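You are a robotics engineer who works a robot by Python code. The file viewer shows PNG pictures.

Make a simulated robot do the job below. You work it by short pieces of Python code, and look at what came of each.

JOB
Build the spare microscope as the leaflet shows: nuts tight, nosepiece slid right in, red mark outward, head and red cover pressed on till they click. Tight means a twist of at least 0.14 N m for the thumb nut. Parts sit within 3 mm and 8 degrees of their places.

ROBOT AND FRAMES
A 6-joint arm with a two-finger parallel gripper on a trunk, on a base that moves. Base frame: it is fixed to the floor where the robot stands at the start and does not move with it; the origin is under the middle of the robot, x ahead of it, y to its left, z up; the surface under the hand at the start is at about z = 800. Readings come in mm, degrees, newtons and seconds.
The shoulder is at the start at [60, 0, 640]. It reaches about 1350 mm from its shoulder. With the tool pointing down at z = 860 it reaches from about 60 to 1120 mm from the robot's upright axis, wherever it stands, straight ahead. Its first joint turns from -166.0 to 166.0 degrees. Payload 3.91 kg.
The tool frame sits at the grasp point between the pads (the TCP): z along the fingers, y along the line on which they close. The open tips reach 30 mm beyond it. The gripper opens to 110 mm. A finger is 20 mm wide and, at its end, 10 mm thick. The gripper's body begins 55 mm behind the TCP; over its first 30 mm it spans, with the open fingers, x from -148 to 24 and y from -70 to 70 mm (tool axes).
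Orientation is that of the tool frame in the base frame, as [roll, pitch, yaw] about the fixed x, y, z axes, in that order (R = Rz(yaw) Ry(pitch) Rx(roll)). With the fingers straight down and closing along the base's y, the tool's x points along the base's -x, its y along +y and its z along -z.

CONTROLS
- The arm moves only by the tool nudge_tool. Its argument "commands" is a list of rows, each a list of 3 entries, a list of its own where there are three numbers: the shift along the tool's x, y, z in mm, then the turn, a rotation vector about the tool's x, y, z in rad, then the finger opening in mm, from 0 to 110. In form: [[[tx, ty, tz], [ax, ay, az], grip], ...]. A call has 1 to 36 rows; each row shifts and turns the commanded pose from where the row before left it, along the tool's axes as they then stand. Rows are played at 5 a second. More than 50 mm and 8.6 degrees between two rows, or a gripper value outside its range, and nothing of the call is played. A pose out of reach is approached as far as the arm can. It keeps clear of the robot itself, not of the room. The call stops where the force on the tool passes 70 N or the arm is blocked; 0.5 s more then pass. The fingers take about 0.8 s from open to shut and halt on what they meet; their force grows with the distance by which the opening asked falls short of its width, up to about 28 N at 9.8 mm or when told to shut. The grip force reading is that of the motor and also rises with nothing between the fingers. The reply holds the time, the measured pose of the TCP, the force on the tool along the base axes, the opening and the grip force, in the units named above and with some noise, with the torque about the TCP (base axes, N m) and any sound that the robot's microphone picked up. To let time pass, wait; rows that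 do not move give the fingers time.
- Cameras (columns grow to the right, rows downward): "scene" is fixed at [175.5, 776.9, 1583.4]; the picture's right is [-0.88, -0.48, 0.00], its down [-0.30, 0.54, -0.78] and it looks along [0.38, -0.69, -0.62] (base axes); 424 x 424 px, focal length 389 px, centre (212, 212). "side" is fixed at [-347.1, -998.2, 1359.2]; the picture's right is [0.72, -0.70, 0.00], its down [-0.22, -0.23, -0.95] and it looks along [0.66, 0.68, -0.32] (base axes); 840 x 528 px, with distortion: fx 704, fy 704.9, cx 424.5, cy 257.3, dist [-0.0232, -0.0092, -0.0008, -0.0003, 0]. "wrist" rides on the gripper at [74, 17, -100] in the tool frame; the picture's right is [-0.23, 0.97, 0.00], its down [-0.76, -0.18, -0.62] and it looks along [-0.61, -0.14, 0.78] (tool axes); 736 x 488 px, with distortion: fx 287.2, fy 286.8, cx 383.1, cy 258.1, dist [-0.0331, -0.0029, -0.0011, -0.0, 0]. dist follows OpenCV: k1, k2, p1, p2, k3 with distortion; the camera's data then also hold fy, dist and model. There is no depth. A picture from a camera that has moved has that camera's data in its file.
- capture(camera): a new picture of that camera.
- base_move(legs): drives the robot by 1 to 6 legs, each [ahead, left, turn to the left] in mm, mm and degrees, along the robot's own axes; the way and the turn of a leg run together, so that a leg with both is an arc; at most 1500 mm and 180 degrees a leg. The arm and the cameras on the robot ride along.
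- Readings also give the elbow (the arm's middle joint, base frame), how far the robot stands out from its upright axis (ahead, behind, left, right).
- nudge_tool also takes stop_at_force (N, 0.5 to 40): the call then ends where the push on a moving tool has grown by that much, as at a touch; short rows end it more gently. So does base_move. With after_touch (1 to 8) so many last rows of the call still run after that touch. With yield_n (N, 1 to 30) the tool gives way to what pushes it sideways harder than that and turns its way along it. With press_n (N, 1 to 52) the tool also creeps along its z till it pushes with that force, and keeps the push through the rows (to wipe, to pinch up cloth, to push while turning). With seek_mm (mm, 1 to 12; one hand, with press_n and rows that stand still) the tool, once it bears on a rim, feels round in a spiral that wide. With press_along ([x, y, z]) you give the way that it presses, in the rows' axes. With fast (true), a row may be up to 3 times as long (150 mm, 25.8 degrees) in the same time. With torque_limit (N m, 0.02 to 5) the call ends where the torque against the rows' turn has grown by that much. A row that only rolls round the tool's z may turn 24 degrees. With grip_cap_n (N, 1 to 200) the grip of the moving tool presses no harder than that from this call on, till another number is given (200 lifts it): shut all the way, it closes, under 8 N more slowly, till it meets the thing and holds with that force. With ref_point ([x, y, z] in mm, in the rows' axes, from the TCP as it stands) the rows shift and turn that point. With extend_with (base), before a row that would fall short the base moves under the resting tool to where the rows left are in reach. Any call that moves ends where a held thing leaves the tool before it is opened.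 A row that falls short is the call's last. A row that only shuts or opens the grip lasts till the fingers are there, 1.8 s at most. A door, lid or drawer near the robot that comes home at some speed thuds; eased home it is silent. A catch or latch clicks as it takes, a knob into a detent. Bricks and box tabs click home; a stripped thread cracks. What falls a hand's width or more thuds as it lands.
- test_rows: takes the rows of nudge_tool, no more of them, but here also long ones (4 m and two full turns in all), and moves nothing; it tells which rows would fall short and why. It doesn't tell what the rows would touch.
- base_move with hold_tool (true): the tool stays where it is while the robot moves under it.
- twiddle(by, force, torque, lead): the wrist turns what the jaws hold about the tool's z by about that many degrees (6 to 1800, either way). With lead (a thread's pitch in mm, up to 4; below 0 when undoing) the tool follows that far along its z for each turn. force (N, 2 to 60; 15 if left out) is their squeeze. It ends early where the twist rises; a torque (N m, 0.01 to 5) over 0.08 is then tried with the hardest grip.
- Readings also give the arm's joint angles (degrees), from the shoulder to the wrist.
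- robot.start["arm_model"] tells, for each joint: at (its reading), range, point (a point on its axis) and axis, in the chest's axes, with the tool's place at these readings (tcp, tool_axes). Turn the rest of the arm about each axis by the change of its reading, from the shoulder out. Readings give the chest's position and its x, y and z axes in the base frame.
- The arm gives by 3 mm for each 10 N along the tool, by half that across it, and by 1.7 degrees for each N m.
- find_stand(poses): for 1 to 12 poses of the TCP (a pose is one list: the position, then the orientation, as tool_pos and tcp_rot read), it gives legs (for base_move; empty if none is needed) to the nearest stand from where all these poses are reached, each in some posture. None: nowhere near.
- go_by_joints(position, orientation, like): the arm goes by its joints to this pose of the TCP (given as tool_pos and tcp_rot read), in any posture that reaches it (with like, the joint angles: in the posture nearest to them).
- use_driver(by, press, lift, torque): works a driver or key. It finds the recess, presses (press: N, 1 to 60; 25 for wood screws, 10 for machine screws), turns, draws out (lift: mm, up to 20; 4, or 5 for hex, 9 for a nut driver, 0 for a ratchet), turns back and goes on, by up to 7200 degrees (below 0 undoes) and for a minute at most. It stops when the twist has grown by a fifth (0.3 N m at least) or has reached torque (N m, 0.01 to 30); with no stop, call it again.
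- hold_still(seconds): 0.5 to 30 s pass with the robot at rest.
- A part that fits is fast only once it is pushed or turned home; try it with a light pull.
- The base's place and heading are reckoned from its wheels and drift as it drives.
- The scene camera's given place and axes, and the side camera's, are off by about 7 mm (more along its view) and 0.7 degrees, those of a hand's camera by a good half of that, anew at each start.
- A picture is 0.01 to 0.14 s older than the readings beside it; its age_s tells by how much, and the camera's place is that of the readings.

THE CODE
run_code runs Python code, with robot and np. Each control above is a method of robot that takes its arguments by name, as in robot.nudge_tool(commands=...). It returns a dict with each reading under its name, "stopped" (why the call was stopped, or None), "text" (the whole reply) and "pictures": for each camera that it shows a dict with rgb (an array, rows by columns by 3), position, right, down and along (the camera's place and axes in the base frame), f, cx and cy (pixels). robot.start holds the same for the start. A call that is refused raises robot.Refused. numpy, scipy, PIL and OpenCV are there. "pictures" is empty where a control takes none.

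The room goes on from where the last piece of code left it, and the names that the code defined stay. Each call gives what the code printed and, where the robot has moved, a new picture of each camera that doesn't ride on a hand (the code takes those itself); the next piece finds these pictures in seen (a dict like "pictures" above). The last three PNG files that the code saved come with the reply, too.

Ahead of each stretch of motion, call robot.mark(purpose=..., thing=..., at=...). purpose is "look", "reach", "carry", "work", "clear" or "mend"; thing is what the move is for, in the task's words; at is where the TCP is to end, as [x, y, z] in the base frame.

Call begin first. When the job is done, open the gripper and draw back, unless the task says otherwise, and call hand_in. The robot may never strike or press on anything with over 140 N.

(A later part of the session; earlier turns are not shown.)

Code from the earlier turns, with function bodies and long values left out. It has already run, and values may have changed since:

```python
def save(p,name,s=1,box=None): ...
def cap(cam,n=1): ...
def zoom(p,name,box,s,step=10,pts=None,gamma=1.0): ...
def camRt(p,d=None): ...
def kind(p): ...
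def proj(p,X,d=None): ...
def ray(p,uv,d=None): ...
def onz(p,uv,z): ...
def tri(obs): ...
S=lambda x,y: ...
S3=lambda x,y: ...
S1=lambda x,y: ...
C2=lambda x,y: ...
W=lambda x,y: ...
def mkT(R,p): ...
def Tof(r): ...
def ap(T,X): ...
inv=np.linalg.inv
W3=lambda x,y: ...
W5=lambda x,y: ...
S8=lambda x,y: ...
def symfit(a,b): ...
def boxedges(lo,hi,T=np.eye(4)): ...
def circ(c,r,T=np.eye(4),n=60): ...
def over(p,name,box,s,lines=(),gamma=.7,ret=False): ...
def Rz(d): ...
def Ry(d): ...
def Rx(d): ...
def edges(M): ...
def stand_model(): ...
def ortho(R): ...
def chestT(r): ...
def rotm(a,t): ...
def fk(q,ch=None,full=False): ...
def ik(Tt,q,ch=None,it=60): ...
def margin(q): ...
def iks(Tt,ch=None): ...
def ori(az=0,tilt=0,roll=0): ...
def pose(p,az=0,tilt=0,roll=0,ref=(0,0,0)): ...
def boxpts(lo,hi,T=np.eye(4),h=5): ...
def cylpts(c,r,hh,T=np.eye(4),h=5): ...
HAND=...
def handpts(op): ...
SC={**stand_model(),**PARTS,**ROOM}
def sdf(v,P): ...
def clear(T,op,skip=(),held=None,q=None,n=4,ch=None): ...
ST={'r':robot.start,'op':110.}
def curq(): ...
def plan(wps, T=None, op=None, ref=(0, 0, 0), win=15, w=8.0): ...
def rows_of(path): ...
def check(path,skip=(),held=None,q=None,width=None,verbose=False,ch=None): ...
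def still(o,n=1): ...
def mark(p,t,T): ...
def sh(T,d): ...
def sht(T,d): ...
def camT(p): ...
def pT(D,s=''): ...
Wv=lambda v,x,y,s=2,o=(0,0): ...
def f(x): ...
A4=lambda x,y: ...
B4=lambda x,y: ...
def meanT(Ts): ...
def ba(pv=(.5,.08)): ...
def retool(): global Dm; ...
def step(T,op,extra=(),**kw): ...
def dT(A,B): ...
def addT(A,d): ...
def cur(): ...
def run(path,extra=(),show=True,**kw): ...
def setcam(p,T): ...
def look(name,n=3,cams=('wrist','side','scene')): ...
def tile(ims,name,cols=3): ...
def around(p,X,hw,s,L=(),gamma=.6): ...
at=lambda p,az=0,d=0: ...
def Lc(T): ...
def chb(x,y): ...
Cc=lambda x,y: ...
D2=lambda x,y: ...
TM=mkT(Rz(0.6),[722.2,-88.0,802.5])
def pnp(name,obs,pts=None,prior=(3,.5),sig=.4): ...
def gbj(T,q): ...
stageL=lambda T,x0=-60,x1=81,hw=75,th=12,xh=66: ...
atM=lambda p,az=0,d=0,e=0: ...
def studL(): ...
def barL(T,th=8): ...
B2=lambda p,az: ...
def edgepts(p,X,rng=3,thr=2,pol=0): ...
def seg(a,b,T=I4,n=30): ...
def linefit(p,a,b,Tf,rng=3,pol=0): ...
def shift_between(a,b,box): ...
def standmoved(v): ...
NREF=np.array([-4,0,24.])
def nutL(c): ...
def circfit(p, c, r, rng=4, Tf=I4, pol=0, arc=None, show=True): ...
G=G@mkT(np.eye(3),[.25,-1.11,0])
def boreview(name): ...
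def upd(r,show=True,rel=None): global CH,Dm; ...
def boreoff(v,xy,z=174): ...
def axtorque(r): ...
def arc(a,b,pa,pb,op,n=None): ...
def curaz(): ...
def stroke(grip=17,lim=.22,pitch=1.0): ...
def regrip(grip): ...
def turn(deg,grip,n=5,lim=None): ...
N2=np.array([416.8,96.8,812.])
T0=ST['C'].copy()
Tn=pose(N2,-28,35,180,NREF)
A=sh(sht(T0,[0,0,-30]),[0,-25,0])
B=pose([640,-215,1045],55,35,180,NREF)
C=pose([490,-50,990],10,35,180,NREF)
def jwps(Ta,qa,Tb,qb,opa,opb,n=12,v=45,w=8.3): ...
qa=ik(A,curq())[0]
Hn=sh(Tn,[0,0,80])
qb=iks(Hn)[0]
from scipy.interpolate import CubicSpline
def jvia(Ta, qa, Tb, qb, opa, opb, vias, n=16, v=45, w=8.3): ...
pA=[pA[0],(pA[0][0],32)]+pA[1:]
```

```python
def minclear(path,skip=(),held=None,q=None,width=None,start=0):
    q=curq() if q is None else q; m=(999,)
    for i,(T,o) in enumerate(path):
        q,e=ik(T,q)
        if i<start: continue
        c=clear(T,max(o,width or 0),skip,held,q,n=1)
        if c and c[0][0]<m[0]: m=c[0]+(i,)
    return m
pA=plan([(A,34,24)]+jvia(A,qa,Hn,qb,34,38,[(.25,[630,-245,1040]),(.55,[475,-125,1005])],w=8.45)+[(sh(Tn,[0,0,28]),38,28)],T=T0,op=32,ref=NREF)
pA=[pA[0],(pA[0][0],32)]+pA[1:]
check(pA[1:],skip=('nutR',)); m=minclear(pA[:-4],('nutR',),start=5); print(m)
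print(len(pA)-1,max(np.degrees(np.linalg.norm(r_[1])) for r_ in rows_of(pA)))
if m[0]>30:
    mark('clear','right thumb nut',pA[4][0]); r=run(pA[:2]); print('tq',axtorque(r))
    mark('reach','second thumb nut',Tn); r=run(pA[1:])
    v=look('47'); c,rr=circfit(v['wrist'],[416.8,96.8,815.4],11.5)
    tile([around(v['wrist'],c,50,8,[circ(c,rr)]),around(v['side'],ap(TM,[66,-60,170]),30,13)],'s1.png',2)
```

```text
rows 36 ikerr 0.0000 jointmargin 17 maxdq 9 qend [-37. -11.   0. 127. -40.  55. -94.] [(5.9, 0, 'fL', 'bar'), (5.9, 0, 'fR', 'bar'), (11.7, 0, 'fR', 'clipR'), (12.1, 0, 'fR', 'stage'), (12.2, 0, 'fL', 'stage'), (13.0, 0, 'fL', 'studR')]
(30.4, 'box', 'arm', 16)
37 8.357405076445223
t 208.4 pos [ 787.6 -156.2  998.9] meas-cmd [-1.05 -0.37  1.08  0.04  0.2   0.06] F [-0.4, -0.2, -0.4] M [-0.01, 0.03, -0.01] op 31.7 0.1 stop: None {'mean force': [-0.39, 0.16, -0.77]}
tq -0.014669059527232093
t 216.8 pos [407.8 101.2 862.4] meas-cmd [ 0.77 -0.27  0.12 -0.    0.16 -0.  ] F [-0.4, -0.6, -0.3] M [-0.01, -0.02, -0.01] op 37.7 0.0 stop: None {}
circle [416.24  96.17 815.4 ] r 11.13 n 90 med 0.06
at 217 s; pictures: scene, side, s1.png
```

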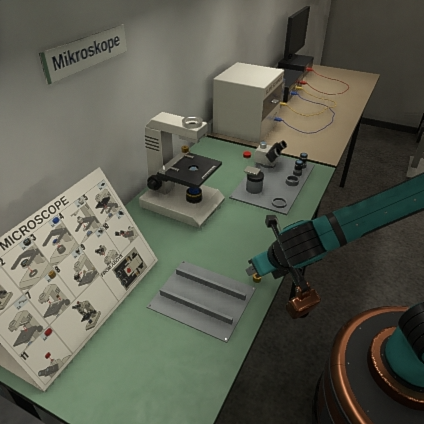

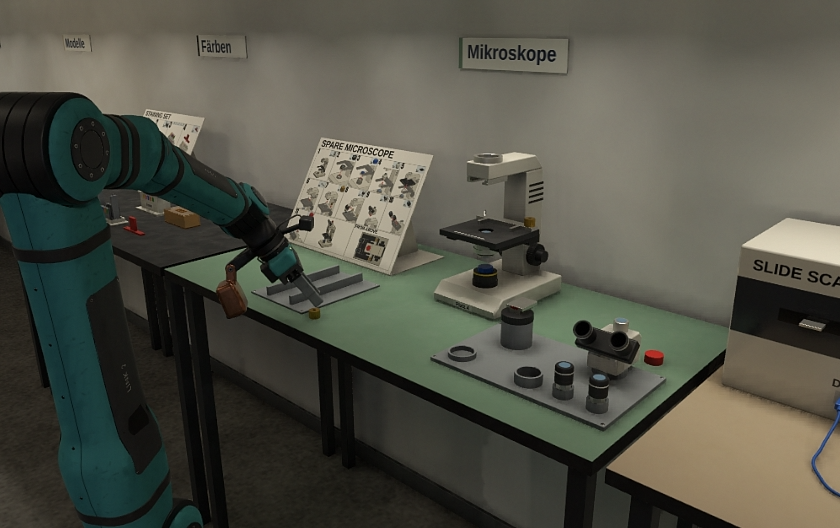

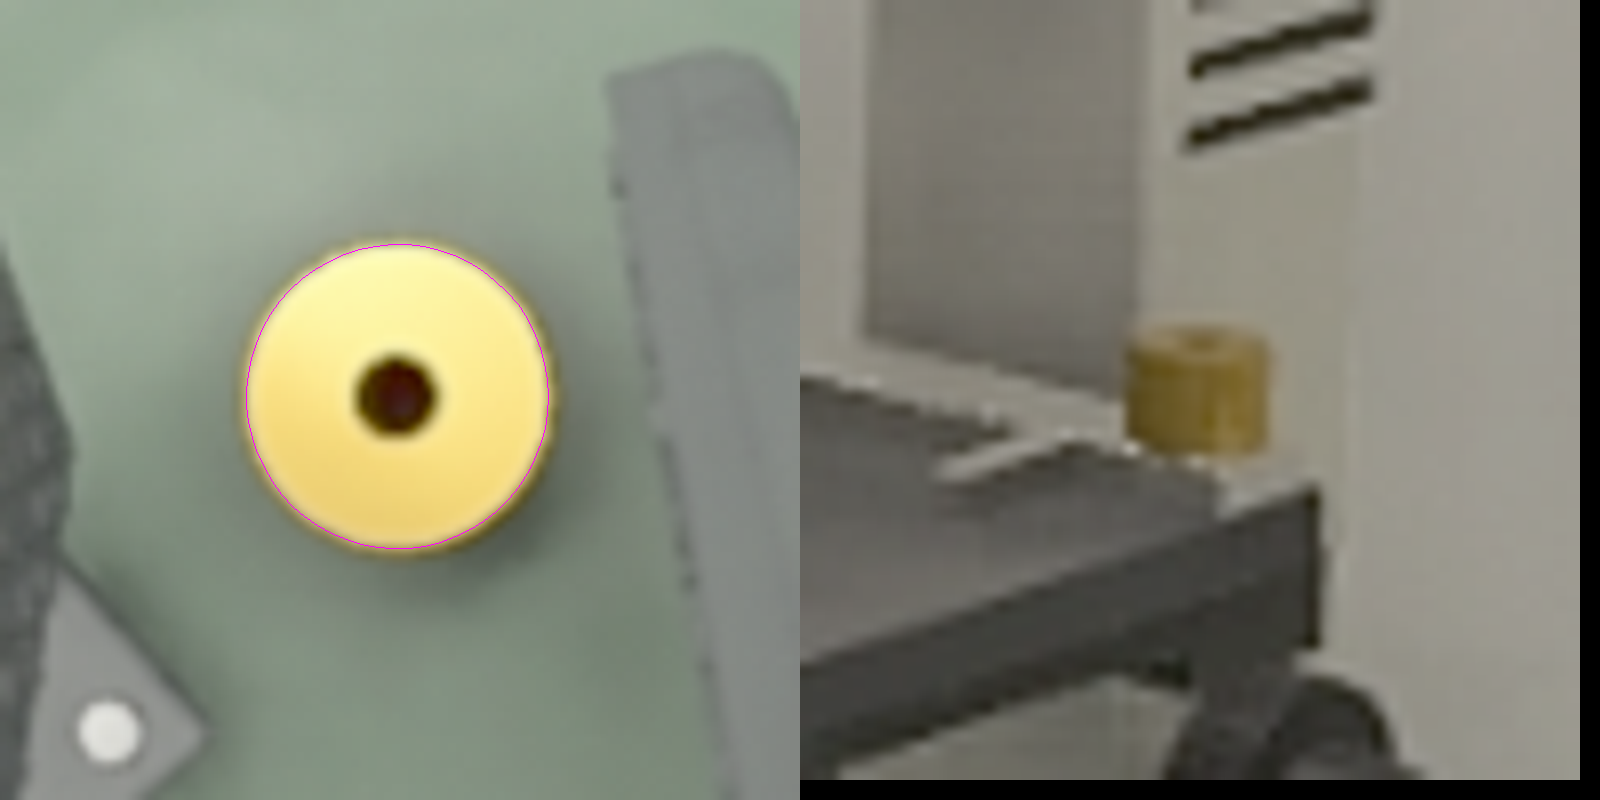

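```python
pT(G,'G old')
Tn=pose([c[0],c[1],812],-28,35,180,NREF); Gn=inv(Tn)@mkT(Rz(-28),c); pT(Gn,'G new')
p=plan([(Tn,34,10)],win=8); check(p,skip=('nut2',))
r=run(p,stop_at_force=6)
if not r['stopped']:
    r=run([(cur(),0)],still(0,2))
    G=inv(cur())@mkT(Rz(-28),c)
    v=look('48'); c2,rr=circfit(v['wrist'],[0,0,0],11.2,Tf=cur()@G)
    tile([around(v['wrist'],c,60,6,[circ(c2,rr,cur()@G)]),around(v['side'],c,30,12)],'s1.png',2)
```

```text
G old [-1.21 -0.48 21.68] [-179.84  -34.96   -0.08]
G new [-2.05 -0.   21.21] [180. -35.   0.]
rows 4 ikerr 0.0001 jointmargin 18 maxdq 1 qend [-37. -10.   0. 129. -41.  52. -91.] [(1.6, 4, 'fL', 'table'), (1.6, 4, 'fR', 'table'), (7.5, 4, 'fR', 'rack'), (38.9, 4, 'box', 'table'), (42.4, 4, 'fR', 'rail1'), (43.8, 4, 'fL', 'rack')]
t 218.4 pos [407.6 101.1 834. ] meas-cmd [ 0.88 -0.53  0.48 -0.03  0.33  0.02] F [0.4, -0.6, 0.4] M [0.02, 0.01, 0.0] op 34.8 0.1 stop: None {}
t 219.1 pos [406.6 100.8 833.5] meas-cmd [-0.99 -0.91 -0.37  0.17 -0.02 -0.06] F [-0.1, 0.5, 0.7] M [0.01, -0.01, 0.02] op 20.7 27.2 stop: None {'mean force': [-0.25, -0.05, 0.14]}
circle [-0.18  0.1   0.  ] r 11.16 n 80 med 0.05
at 219 s; pictures: scene, side, s1.png
```

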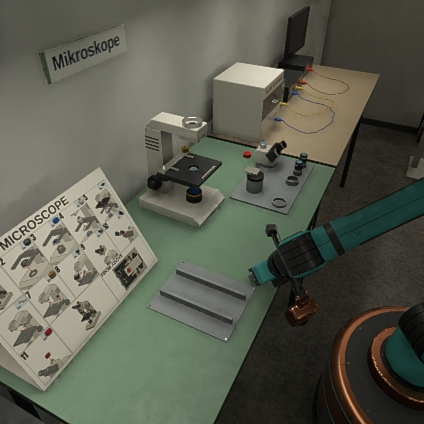

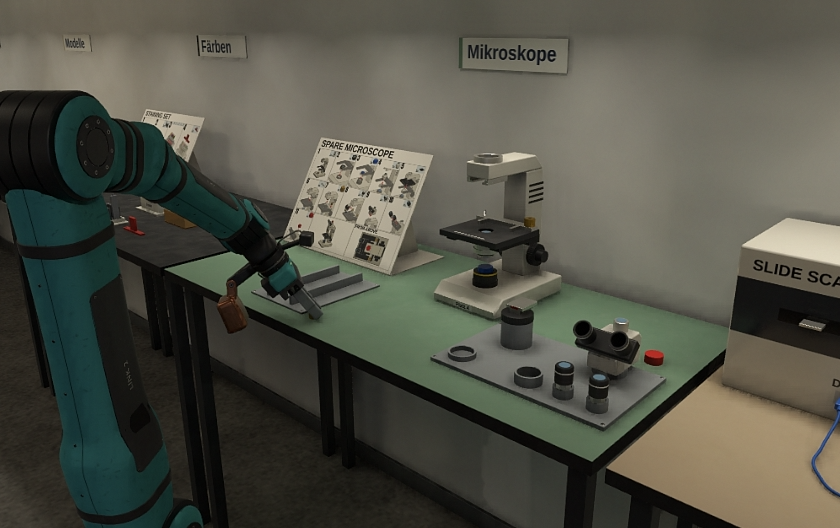

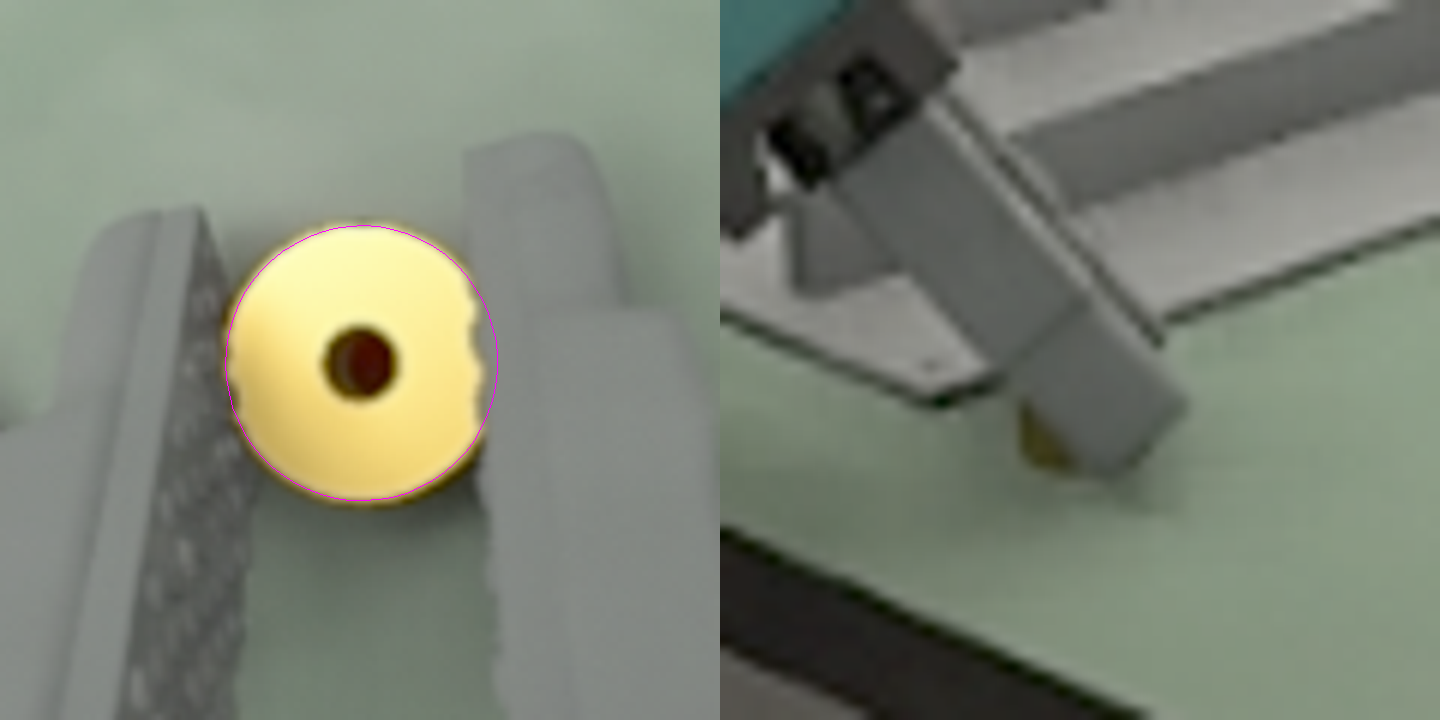

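```python
G=sht(G,[c2[0],c2[1],0]); SC.pop('nut2',None)
heldN=cylpts([0,0,-14.5],11.2,14.5,G)
a0=-48; u=np.array([np.cos(np.radians(a0)),np.sin(np.radians(a0)),0])
S=np.array([66,60,195.])
T1=atM(S-17*u,a0)
p=plan([(sh(cur(),[0,0,40]),0,25),(atM([-120,135,190],-38),0,45),(atM(S-70*u+[0,0,12],a0),0,40),(T1,0,20)],op=0,ref=G[:3,3])
check(p,held=heldN,width=22); m=minclear(p,held=heldN,width=22,start=3); print(m)
if m[0]>4:
    mark('carry','second thumb nut',atM([66,60,179.5],a0)); r=run(p)
    v=look('49'); pT(inv(TM)@cur()@G)
    tile([around(v['wrist'],ap(TM,[66,60,174]),50,8,[circ([66,60,174],2.5,TM),circ([0,0,0],11.2,cur()@G)],.8),around(v['scene'],ap(TM,[66,60,174]),40,10)],'s1.png',2)
```

```text
rows 15 ikerr 0.0000 jointmargin 18 maxdq 5 qend [ -14.   17.    0.   79.  -33.   69. -110.] [(-1.1, 0, 'held', 'table'), (1.2, 0, 'fL', 'table'), (1.2, 0, 'fR', 'table'), (6.6, 15, 'held', 'studL'), (12.4, 0, 'fR', 'rack'), (18.3, 15, 'fR', 'studL')]
(6.6, 'held', 'studL', 15)
t 222.6 pos [ 769.1   -7.4 1018.1] meas-cmd [ 0.66 -1.22  2.12 -0.06 -0.17  0.2 ] F [0.2, 0.4, -0.5] M [0.02, -0.03, 0.01] op 20.7 28.1 stop: None {}
 [ 55.28  72.62 197.6 ] [  0.09  -0.25 -47.81]
at 223 s; pictures: scene, side, s1.png
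```

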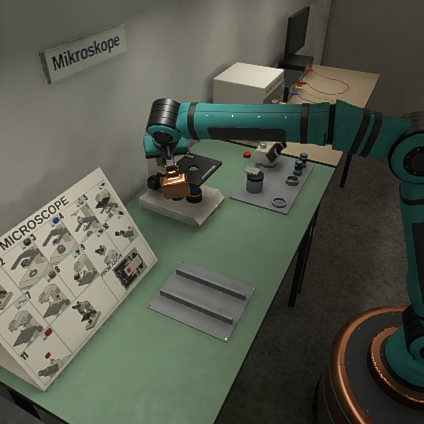

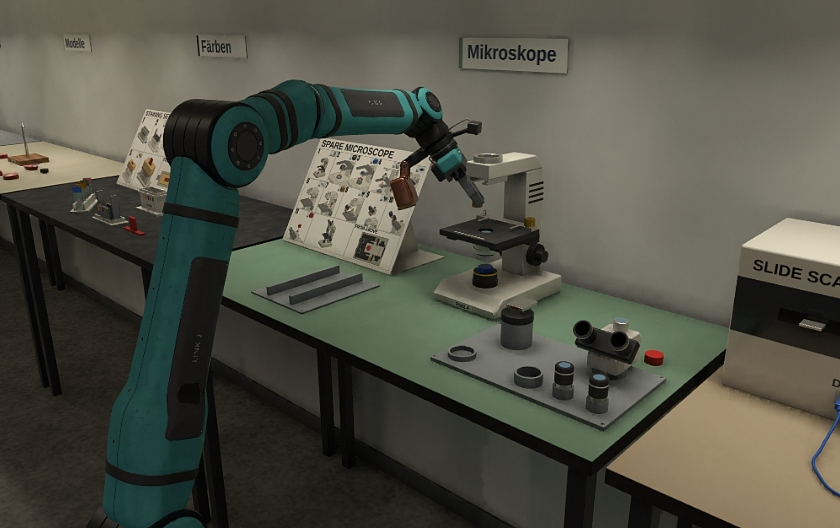

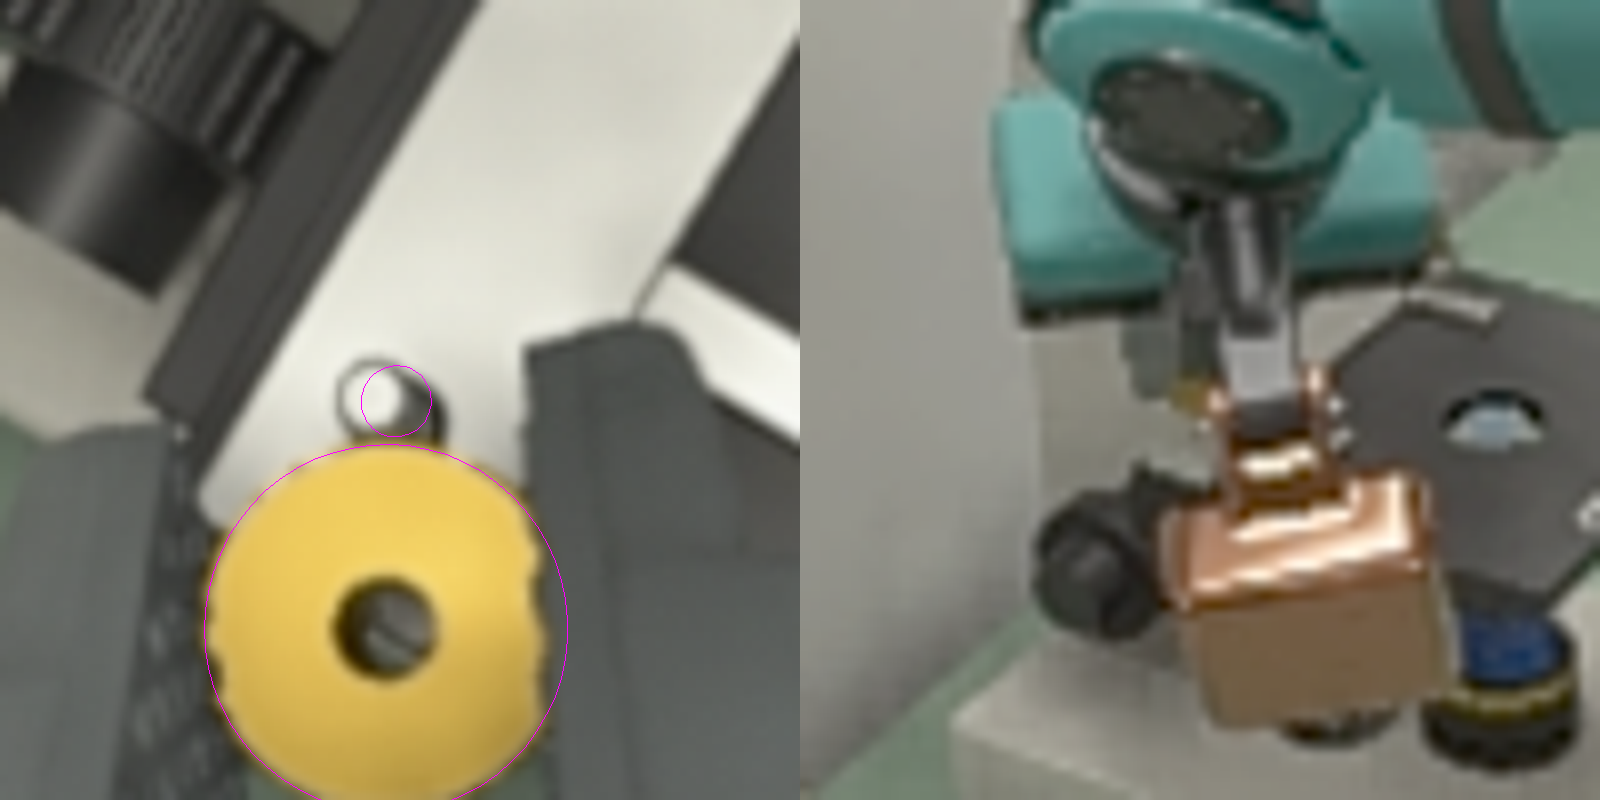

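```python
w=v['wrist']; c0=proj(w,ap(TM,[66,60,174])).round(); X=onz(w,c0-50+np.array([376,397])/8,802.5+174); S=ap(inv(TM),X); print(S)
T2=atM([S[0],S[1],191.8],a0)
p=plan([(T2,0,9)],op=0,ref=G[:3,3],win=8); check(p,held=heldN,width=22)
r=run(p); v=boreview('50')
```

```text
[ 67.41  60.48 174.  ]
rows 3 ikerr 0.0001 jointmargin 46 maxdq 0 qend [ -13.   17.    0.   78.  -32.   69. -111.] [(5.9, 2, 'held', 'studL'), (8.0, 3, 'body', 'arm'), (8.0, 3, 'body', 'railL'), (8.8, 3, 'fL', 'studL'), (10.3, 3, 'fR', 'studL'), (15.3, 3, 'held', 'bar')]
t 223.6 pos [ 781.1  -17.4 1012.2] meas-cmd [ 0.22  1.18  1.44 -0.18 -0.39  0.36] F [-0.5, 0.2, -0.7] M [-0.04, 0.0, 0.02] op 20.7 28.3 stop: None {}
 [ 67.19  62.48 191.62] [  0.08  -0.24 -47.84]
at 224 s; pictures: scene, side, s1.png
```

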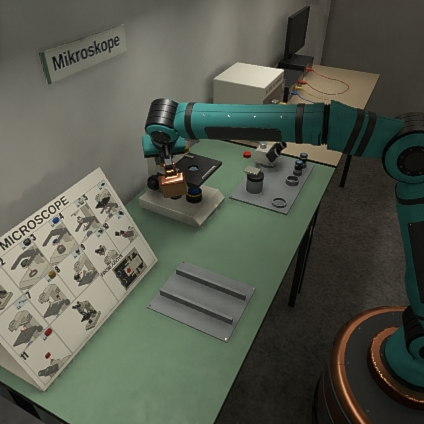

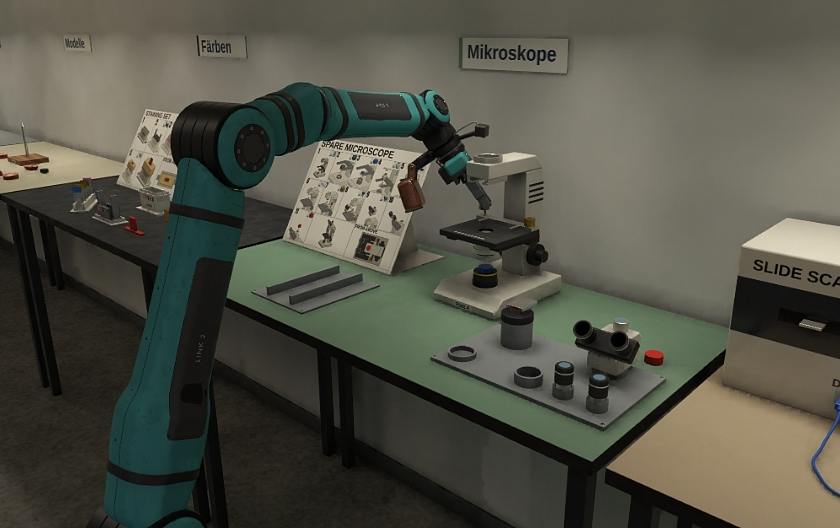

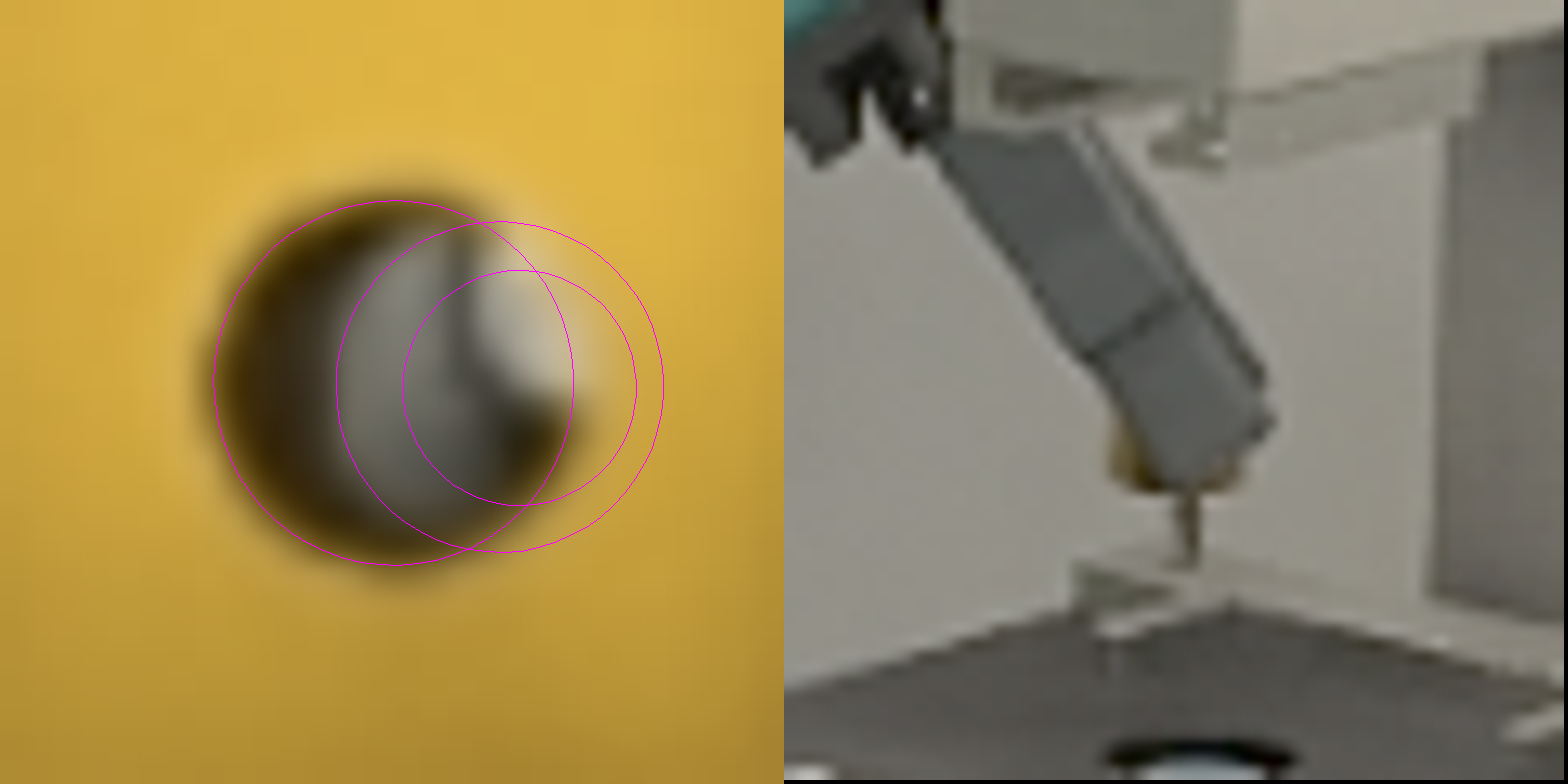

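```python
d=boreoff(v,(592,288))
r=step(sh(cur(),d*.85+[0,0,-1.2]),0); v=boreview('51')
```

```text
stud - bore [-0.17 -2.41 -0.  ]
t 224.1 pos [ 780.6  -20.  1010.4] meas-cmd [-0.08  0.19  0.85 -0.18 -0.41  0.41] F [0.7, 0.4, -1.1] M [-0.01, 0.01, -0.01] op 20.7 28.0 stop: None {}
 [ 66.71  59.9  189.89] [  0.11  -0.29 -47.77]
at 224 s; pictures: scene, side, s1.png
```

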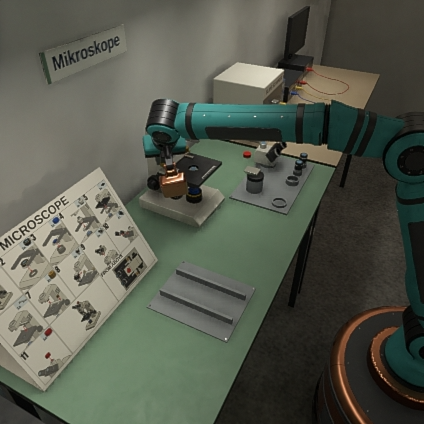

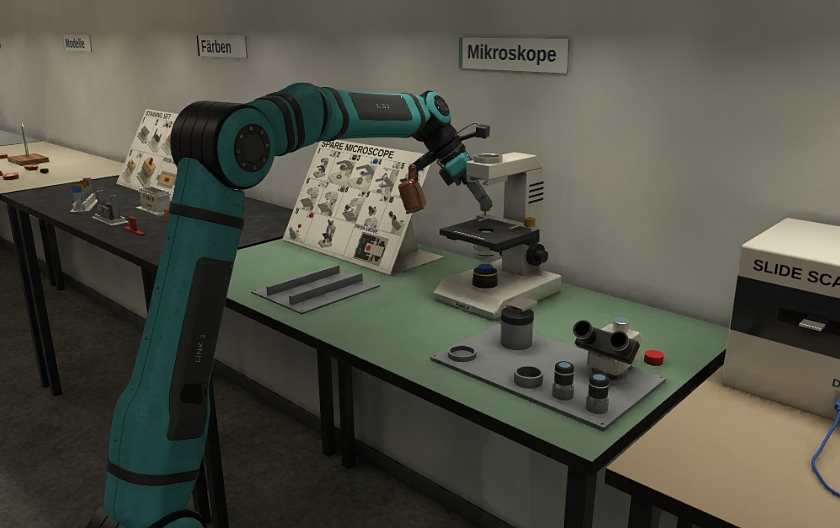

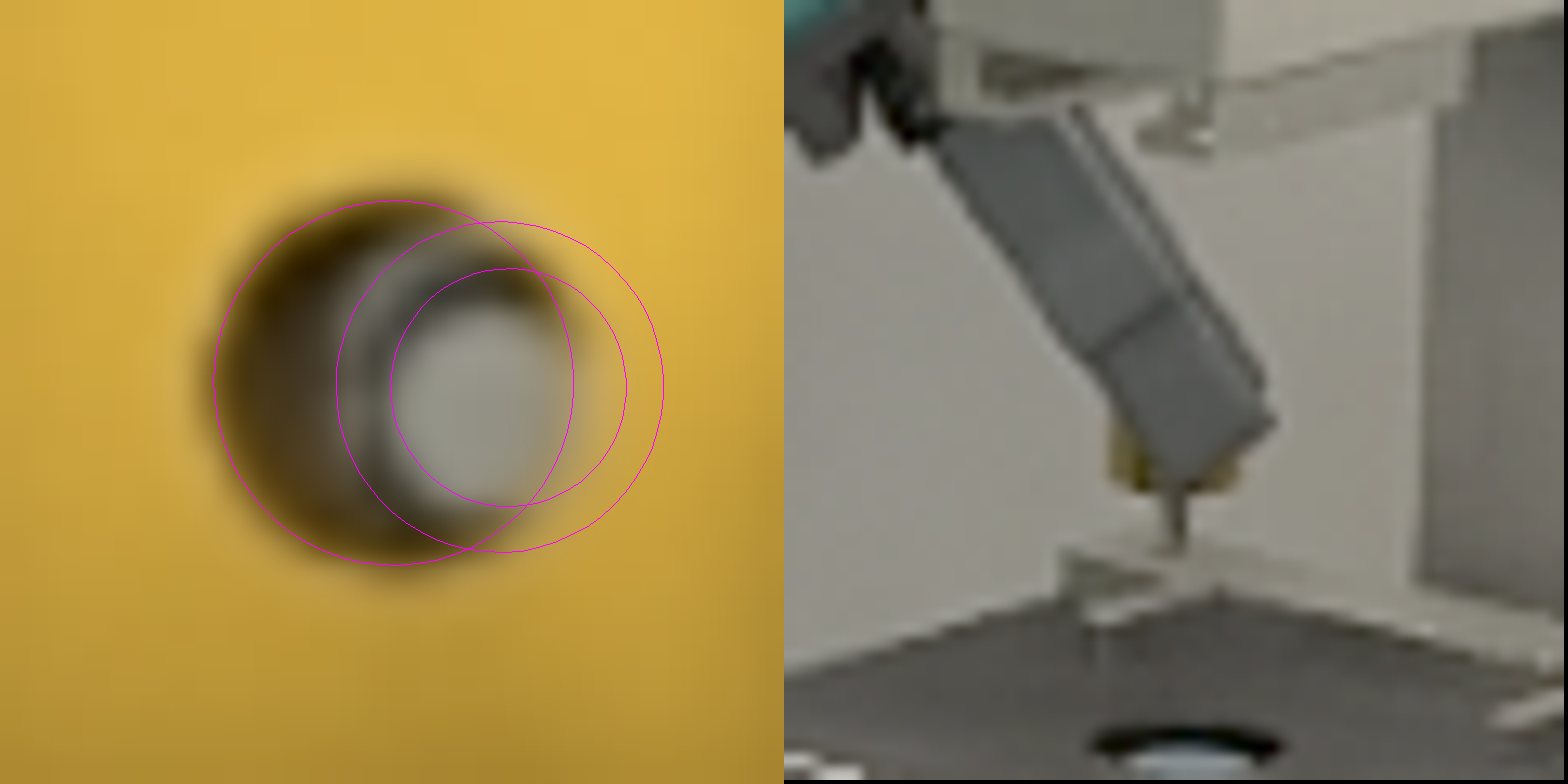

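```python
d=boreoff(v,(500,410))
T=cur(); p=[(T,0),(sh(T,d*.5+[0,0,-1.5]),0)]+[(sh(T,d*.5+[0,0,-z]),0) for z in (3.5,5.5,7.5,9,10.2,11.2,12.2)]
r=run(p,stop_at_force=3); v=boreview('52')
```

```text
stud - bore [-0.09  0.45 -0.  ]
t 226.1 pos [ 781.   -19.4 1000.7] meas-cmd None F [2.0, 4.0, -1.0] M [0.05, 0.06, 0.03] op 20.7 27.6 stop: stopped in row 7: the force on the tool changed by as much as was asked; the commanded pose now lies on the row's line, as far along as the tool got {}
 [ 67.03  60.49 180.12] [  0.12  -0.12 -47.78]
at 226 s; pictures: scene, side, s1.png
```

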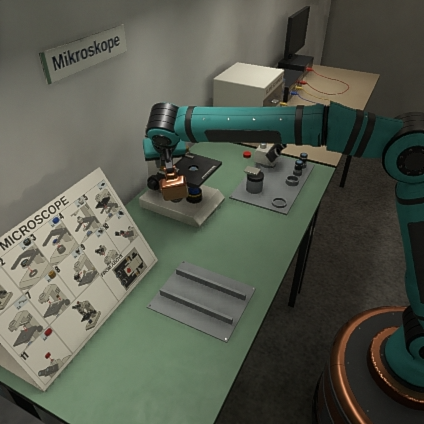

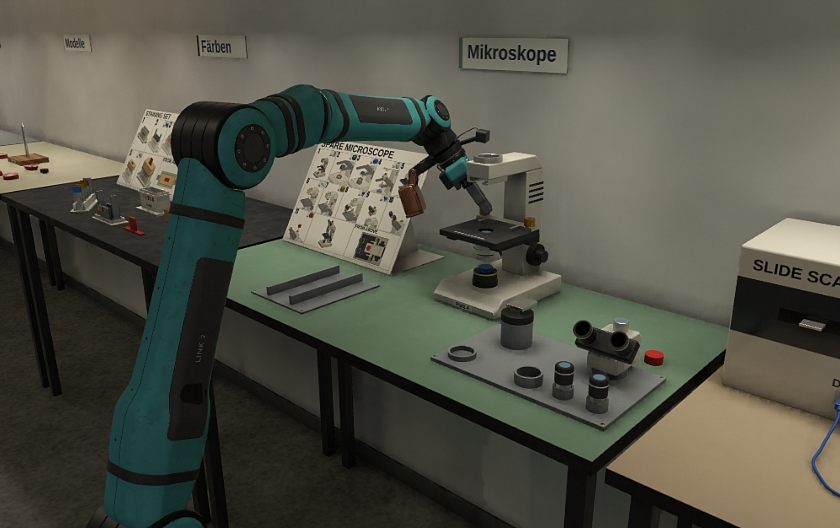

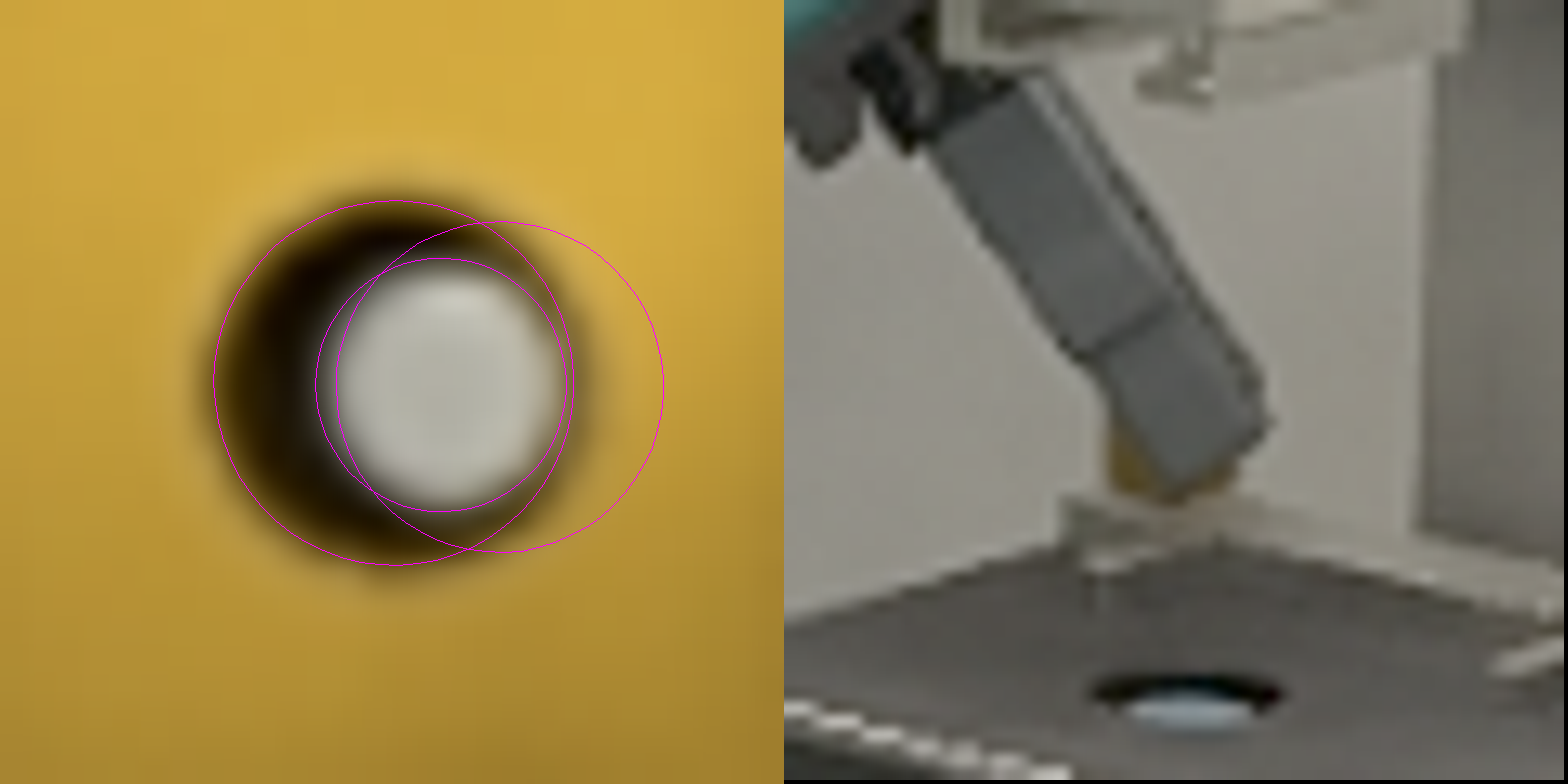

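```python
pc=ap(inv(TM)@ST['C']@G,[0,0,0]); a=curaz(); print(pc,a)
NS=dict(a0=-46,a1=-111,p0=pc+[.25,.5,-.3],p1=pc+[0,.5,-.5],turned=0)
p=arc(a,-80,pc,(NS['p0']+NS['p1'])/2,17); check(p,skip=('studL',),width=22)
check(arc(a,NS['a1'],pc,NS['p1'],30),skip=('studL',))
mark('work','second thumb nut',atM(NS['p1'],NS['a1']))
r=run(p,torque_limit=.22); NS['turned']+=a-curaz(); print(axtorque(r))
```

```text
[ 67.03  60.49 180.12] -47.77893680299838
rows 5 ikerr 0.0001 jointmargin 26 maxdq 6 qend [-14.  25.   0.  69. -35.  89. -85.] [(5.5, 4, 'fL', 'bar'), (5.5, 5, 'fR', 'bar'), (7.2, 0, 'fL', 'clipL'), (7.8, 0, 'body', 'railL'), (12.3, 0, 'body', 'arm'), (14.5, 4, 'fL', 'stage')]
rows 8 ikerr 0.0001 jointmargin 6 maxdq 7 qend [-13.  33.   0.  56. -30. 109. -62.] [(5.7, 8, 'fL', 'bar'), (6.0, 0, 'fR', 'bar'), (6.8, 0, 'fL', 'clipL'), (7.8, 0, 'body', 'railL'), (10.3, 8, 'fR', 'col'), (10.4, 8, 'box', 'leaf')]
t 227.5 pos [ 786.3  -17.1 1001. ] meas-cmd [-0.01 -1.28  0.78 -0.11  0.54 -0.07] F [-2.6, -0.1, 0.5] M [-0.02, 0.09, 0.04] op 21.0 12.3 stop: None {}
0.06707988335846328
at 227 s; pictures: scene, side
```

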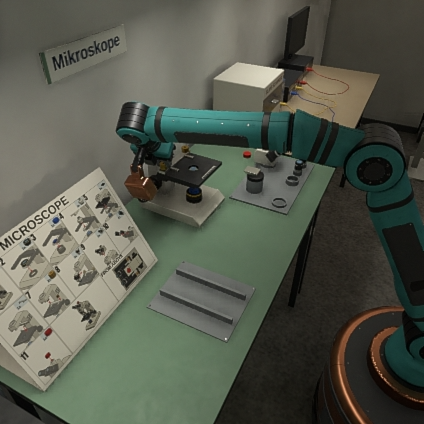

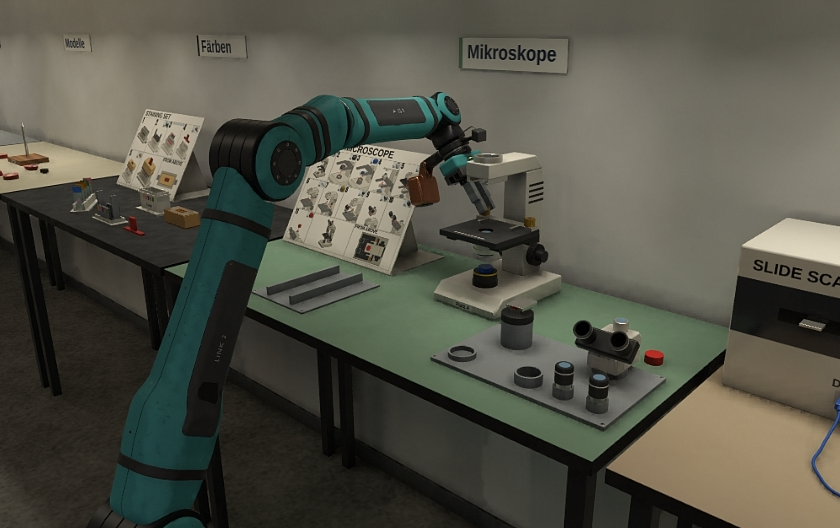

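```python
v=look('53')
L=edges({'leaf':SC['leaf']})+boxedges([-148,-25,-118],[-94,40,-45],cur())
Xb=ap(cur(),[-120,7,-80])
tile([around(v['scene'],Xb,60,6.5,L,.8),around(v['side'],Xb,60,6.5,L,.8)],'s1.png',2)
for az in (-80,-90,-100,-105,-111):
    T=atM(NS['p1'],az); P=ap(T,HAND['box']); d_=sdf(SC['leaf'],P); print(az,d_.min().round(1),P[d_.argmin()].round(0),P[:,1].max().round(0))
print(ap(SC['leaf'][3],[[0,0,0],[305,0,0]]))
```

```text
-80 26.5 [781. 150. 998.] 160.0
-90 14.2 [ 812.  159. 1023.] 160.0
-100 14.5 [ 808.  159. 1022.] 164.0
-105 12.3 [ 807.  161. 1022.] 165.0
-111 10.4 [ 816.  163. 1022.] 163.0
[[ 686.5   168.    801.5 ]
 [ 837.03  174.05 1066.7 ]]
at 227 s; pictures: s1.png
```

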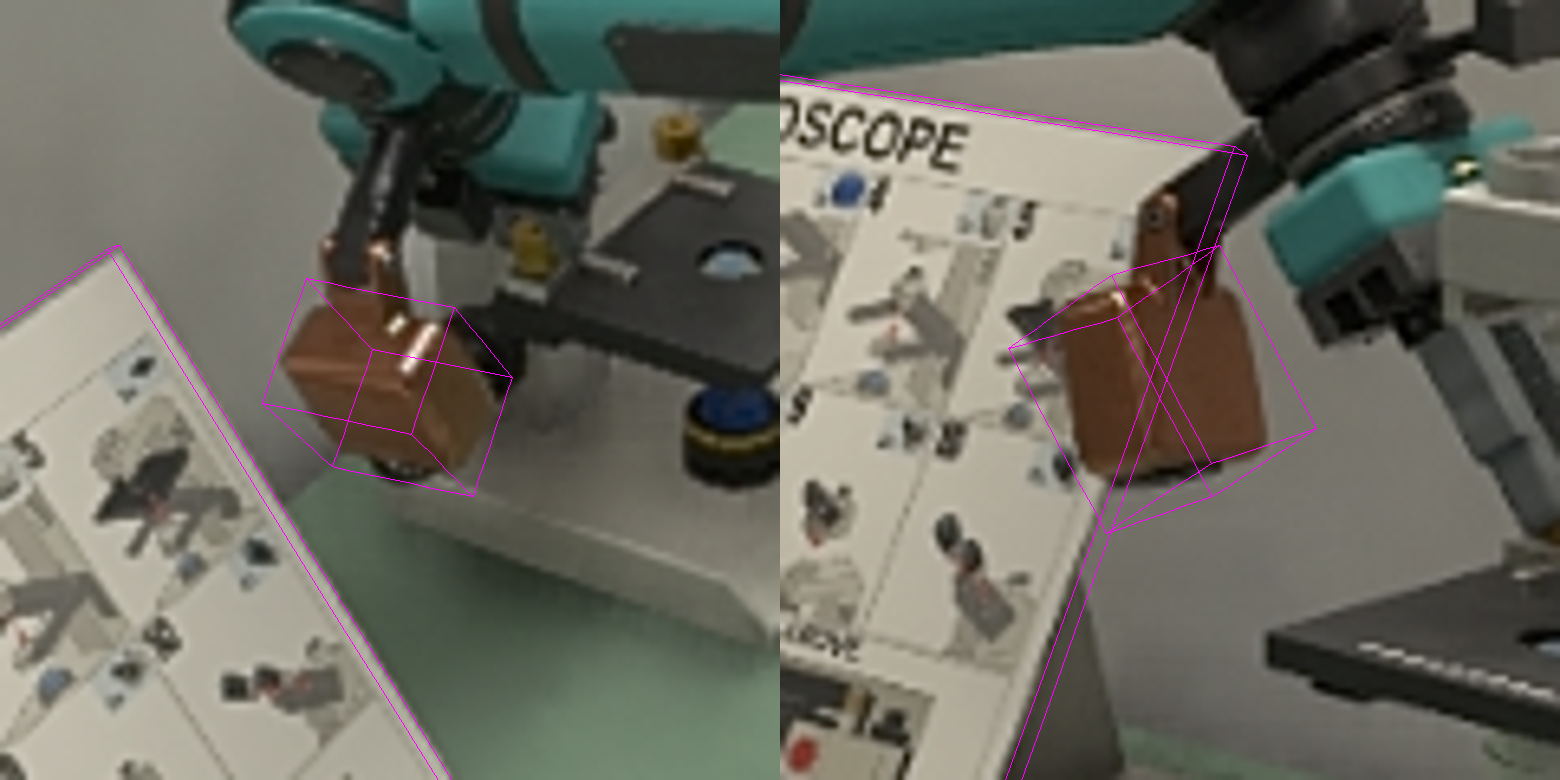

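```python
NS['p1']=NS['p1']+[-.6,0,0]
a=curaz(); pc=ap(inv(TM)@ST['C']@G,[0,0,0])
r=run(arc(a,NS['a1'],pc,NS['p1'],17),torque_limit=.22); NS['turned']+=a-curaz(); print(axtorque(r))
F1=np.array(r['ft_force'])
if not r['stopped'] and np.linalg.norm(F1)<10:
    NS['p1']=NS['p1']+.09*F1
    for i in range(2):
        r=stroke()
        if r is None or r['stopped']: break
```

```text
t 228.9 pos [ 791.   -17.4 1001.6] meas-cmd [-0.27 -1.14  1.57 -0.16  0.32 -0.33] F [-5.0, -1.3, 1.5] M [0.04, 0.2, 0.0] op 21.1 12.9 stop: None {}
0.04620662570866276
t 235.2 turned 128 F0 [ 2.6 -0.5  0.2] F1 [ 0.4 -3.8  1.2] tq -0.00 0.04 grip 21.1 11.6 nut [-0.38  0.05] 11.16 z 179.7 None {}
t 240.8 turned 193 F0 [-1.3 -1.3  0.3] F1 [-4.6 -4.1 -0.2] tq -0.03 -0.01 grip 21.1 11.4 nut [-0.63  0.01] 11.13 z 179.5 None {}
at 241 s; pictures: scene, side
```

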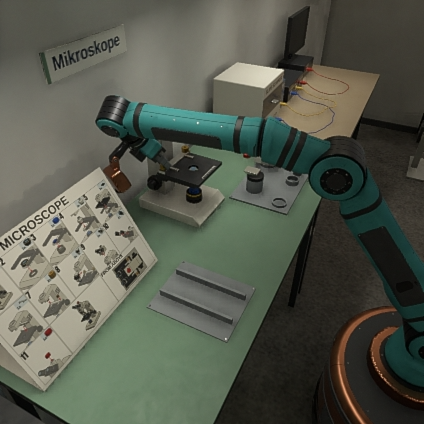

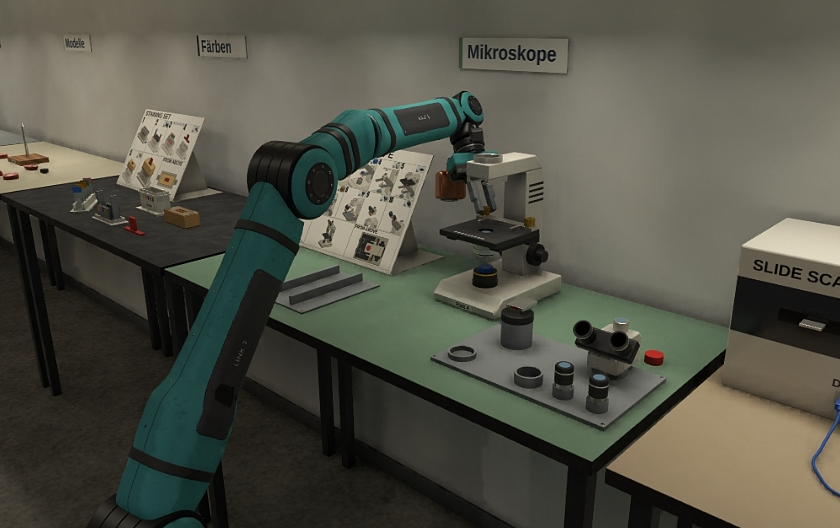

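```python
for i in range(7):
    r=stroke()
    if r is None or r['stopped'] or np.linalg.norm(r['ft_force'])>12 or axtorque(r)>.12: break
print(NS); v=boreview('54')
```

```text
t 246.8 turned 258 F0 [-0.6 -2.8 -0.1] F1 [-0.6 -2.8  0.6] tq 0.02 0.05 grip 21.1 11.5 nut [-0.97  0.07] 11.20 z 179.4 None {}
t 252.2 turned 323 F0 [-0.3 -2.1 -0.5] F1 [-2.2 -0.9  0.4] tq 0.05 0.03 grip 21.1 10.7 nut [-1.13  0.11] 11.18 z 179.2 None {}
t 257.7 turned 388 F0 [-0.4  0.7  0.1] F1 [-2.1 -1.6 -0.6] tq 0.04 0.02 grip 21.1 11.2 nut [-0.81  0.02] 11.18 z 179.0 None {}
t 263.2 turned 453 F0 [1.  0.1 0.9] F1 [-0.7 -1.2  0.5] tq 0.01 0.06 grip 21.1 11.1 nut [-0.55  0.03] 11.18 z 178.8 None {}
t 268.7 turned 518 F0 [ 0.  -1.1  1.1] F1 [ 1.4 -0.6  0.8] tq -0.02 0.00 grip 20.9 11.6 nut [-0.36 -0.01] 11.18 z 178.7 None {}
t 274.1 turned 583 F0 [-2.2 -1.3 -0.5] F1 [-3.9 -2.8 -0.5] tq -0.00 0.01 grip 20.9 10.9 nut [-1.47  0.06] 11.18 z 178.5 None {}
t 280.5 turned 648 F0 [-0.7 -1.3  1.4] F1 [4.2 0.  0.9] tq 0.05 -0.02 grip 20.9 10.8 nut [-0.32  0.12] 11.20 z 178.4 None {}
{'a0': -46, 'a1': -111, 'p0': array([ 67.11,  60.12, 178.46]), 'p1': array([ 65.25,  59.27, 178.41]), 'turned': np.float64(648.231963366604)}
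 [ 65.17  59.15 177.96] [  -0.23   -0.11 -110.95]
at 281 s; pictures: scene, side, s1.png
```

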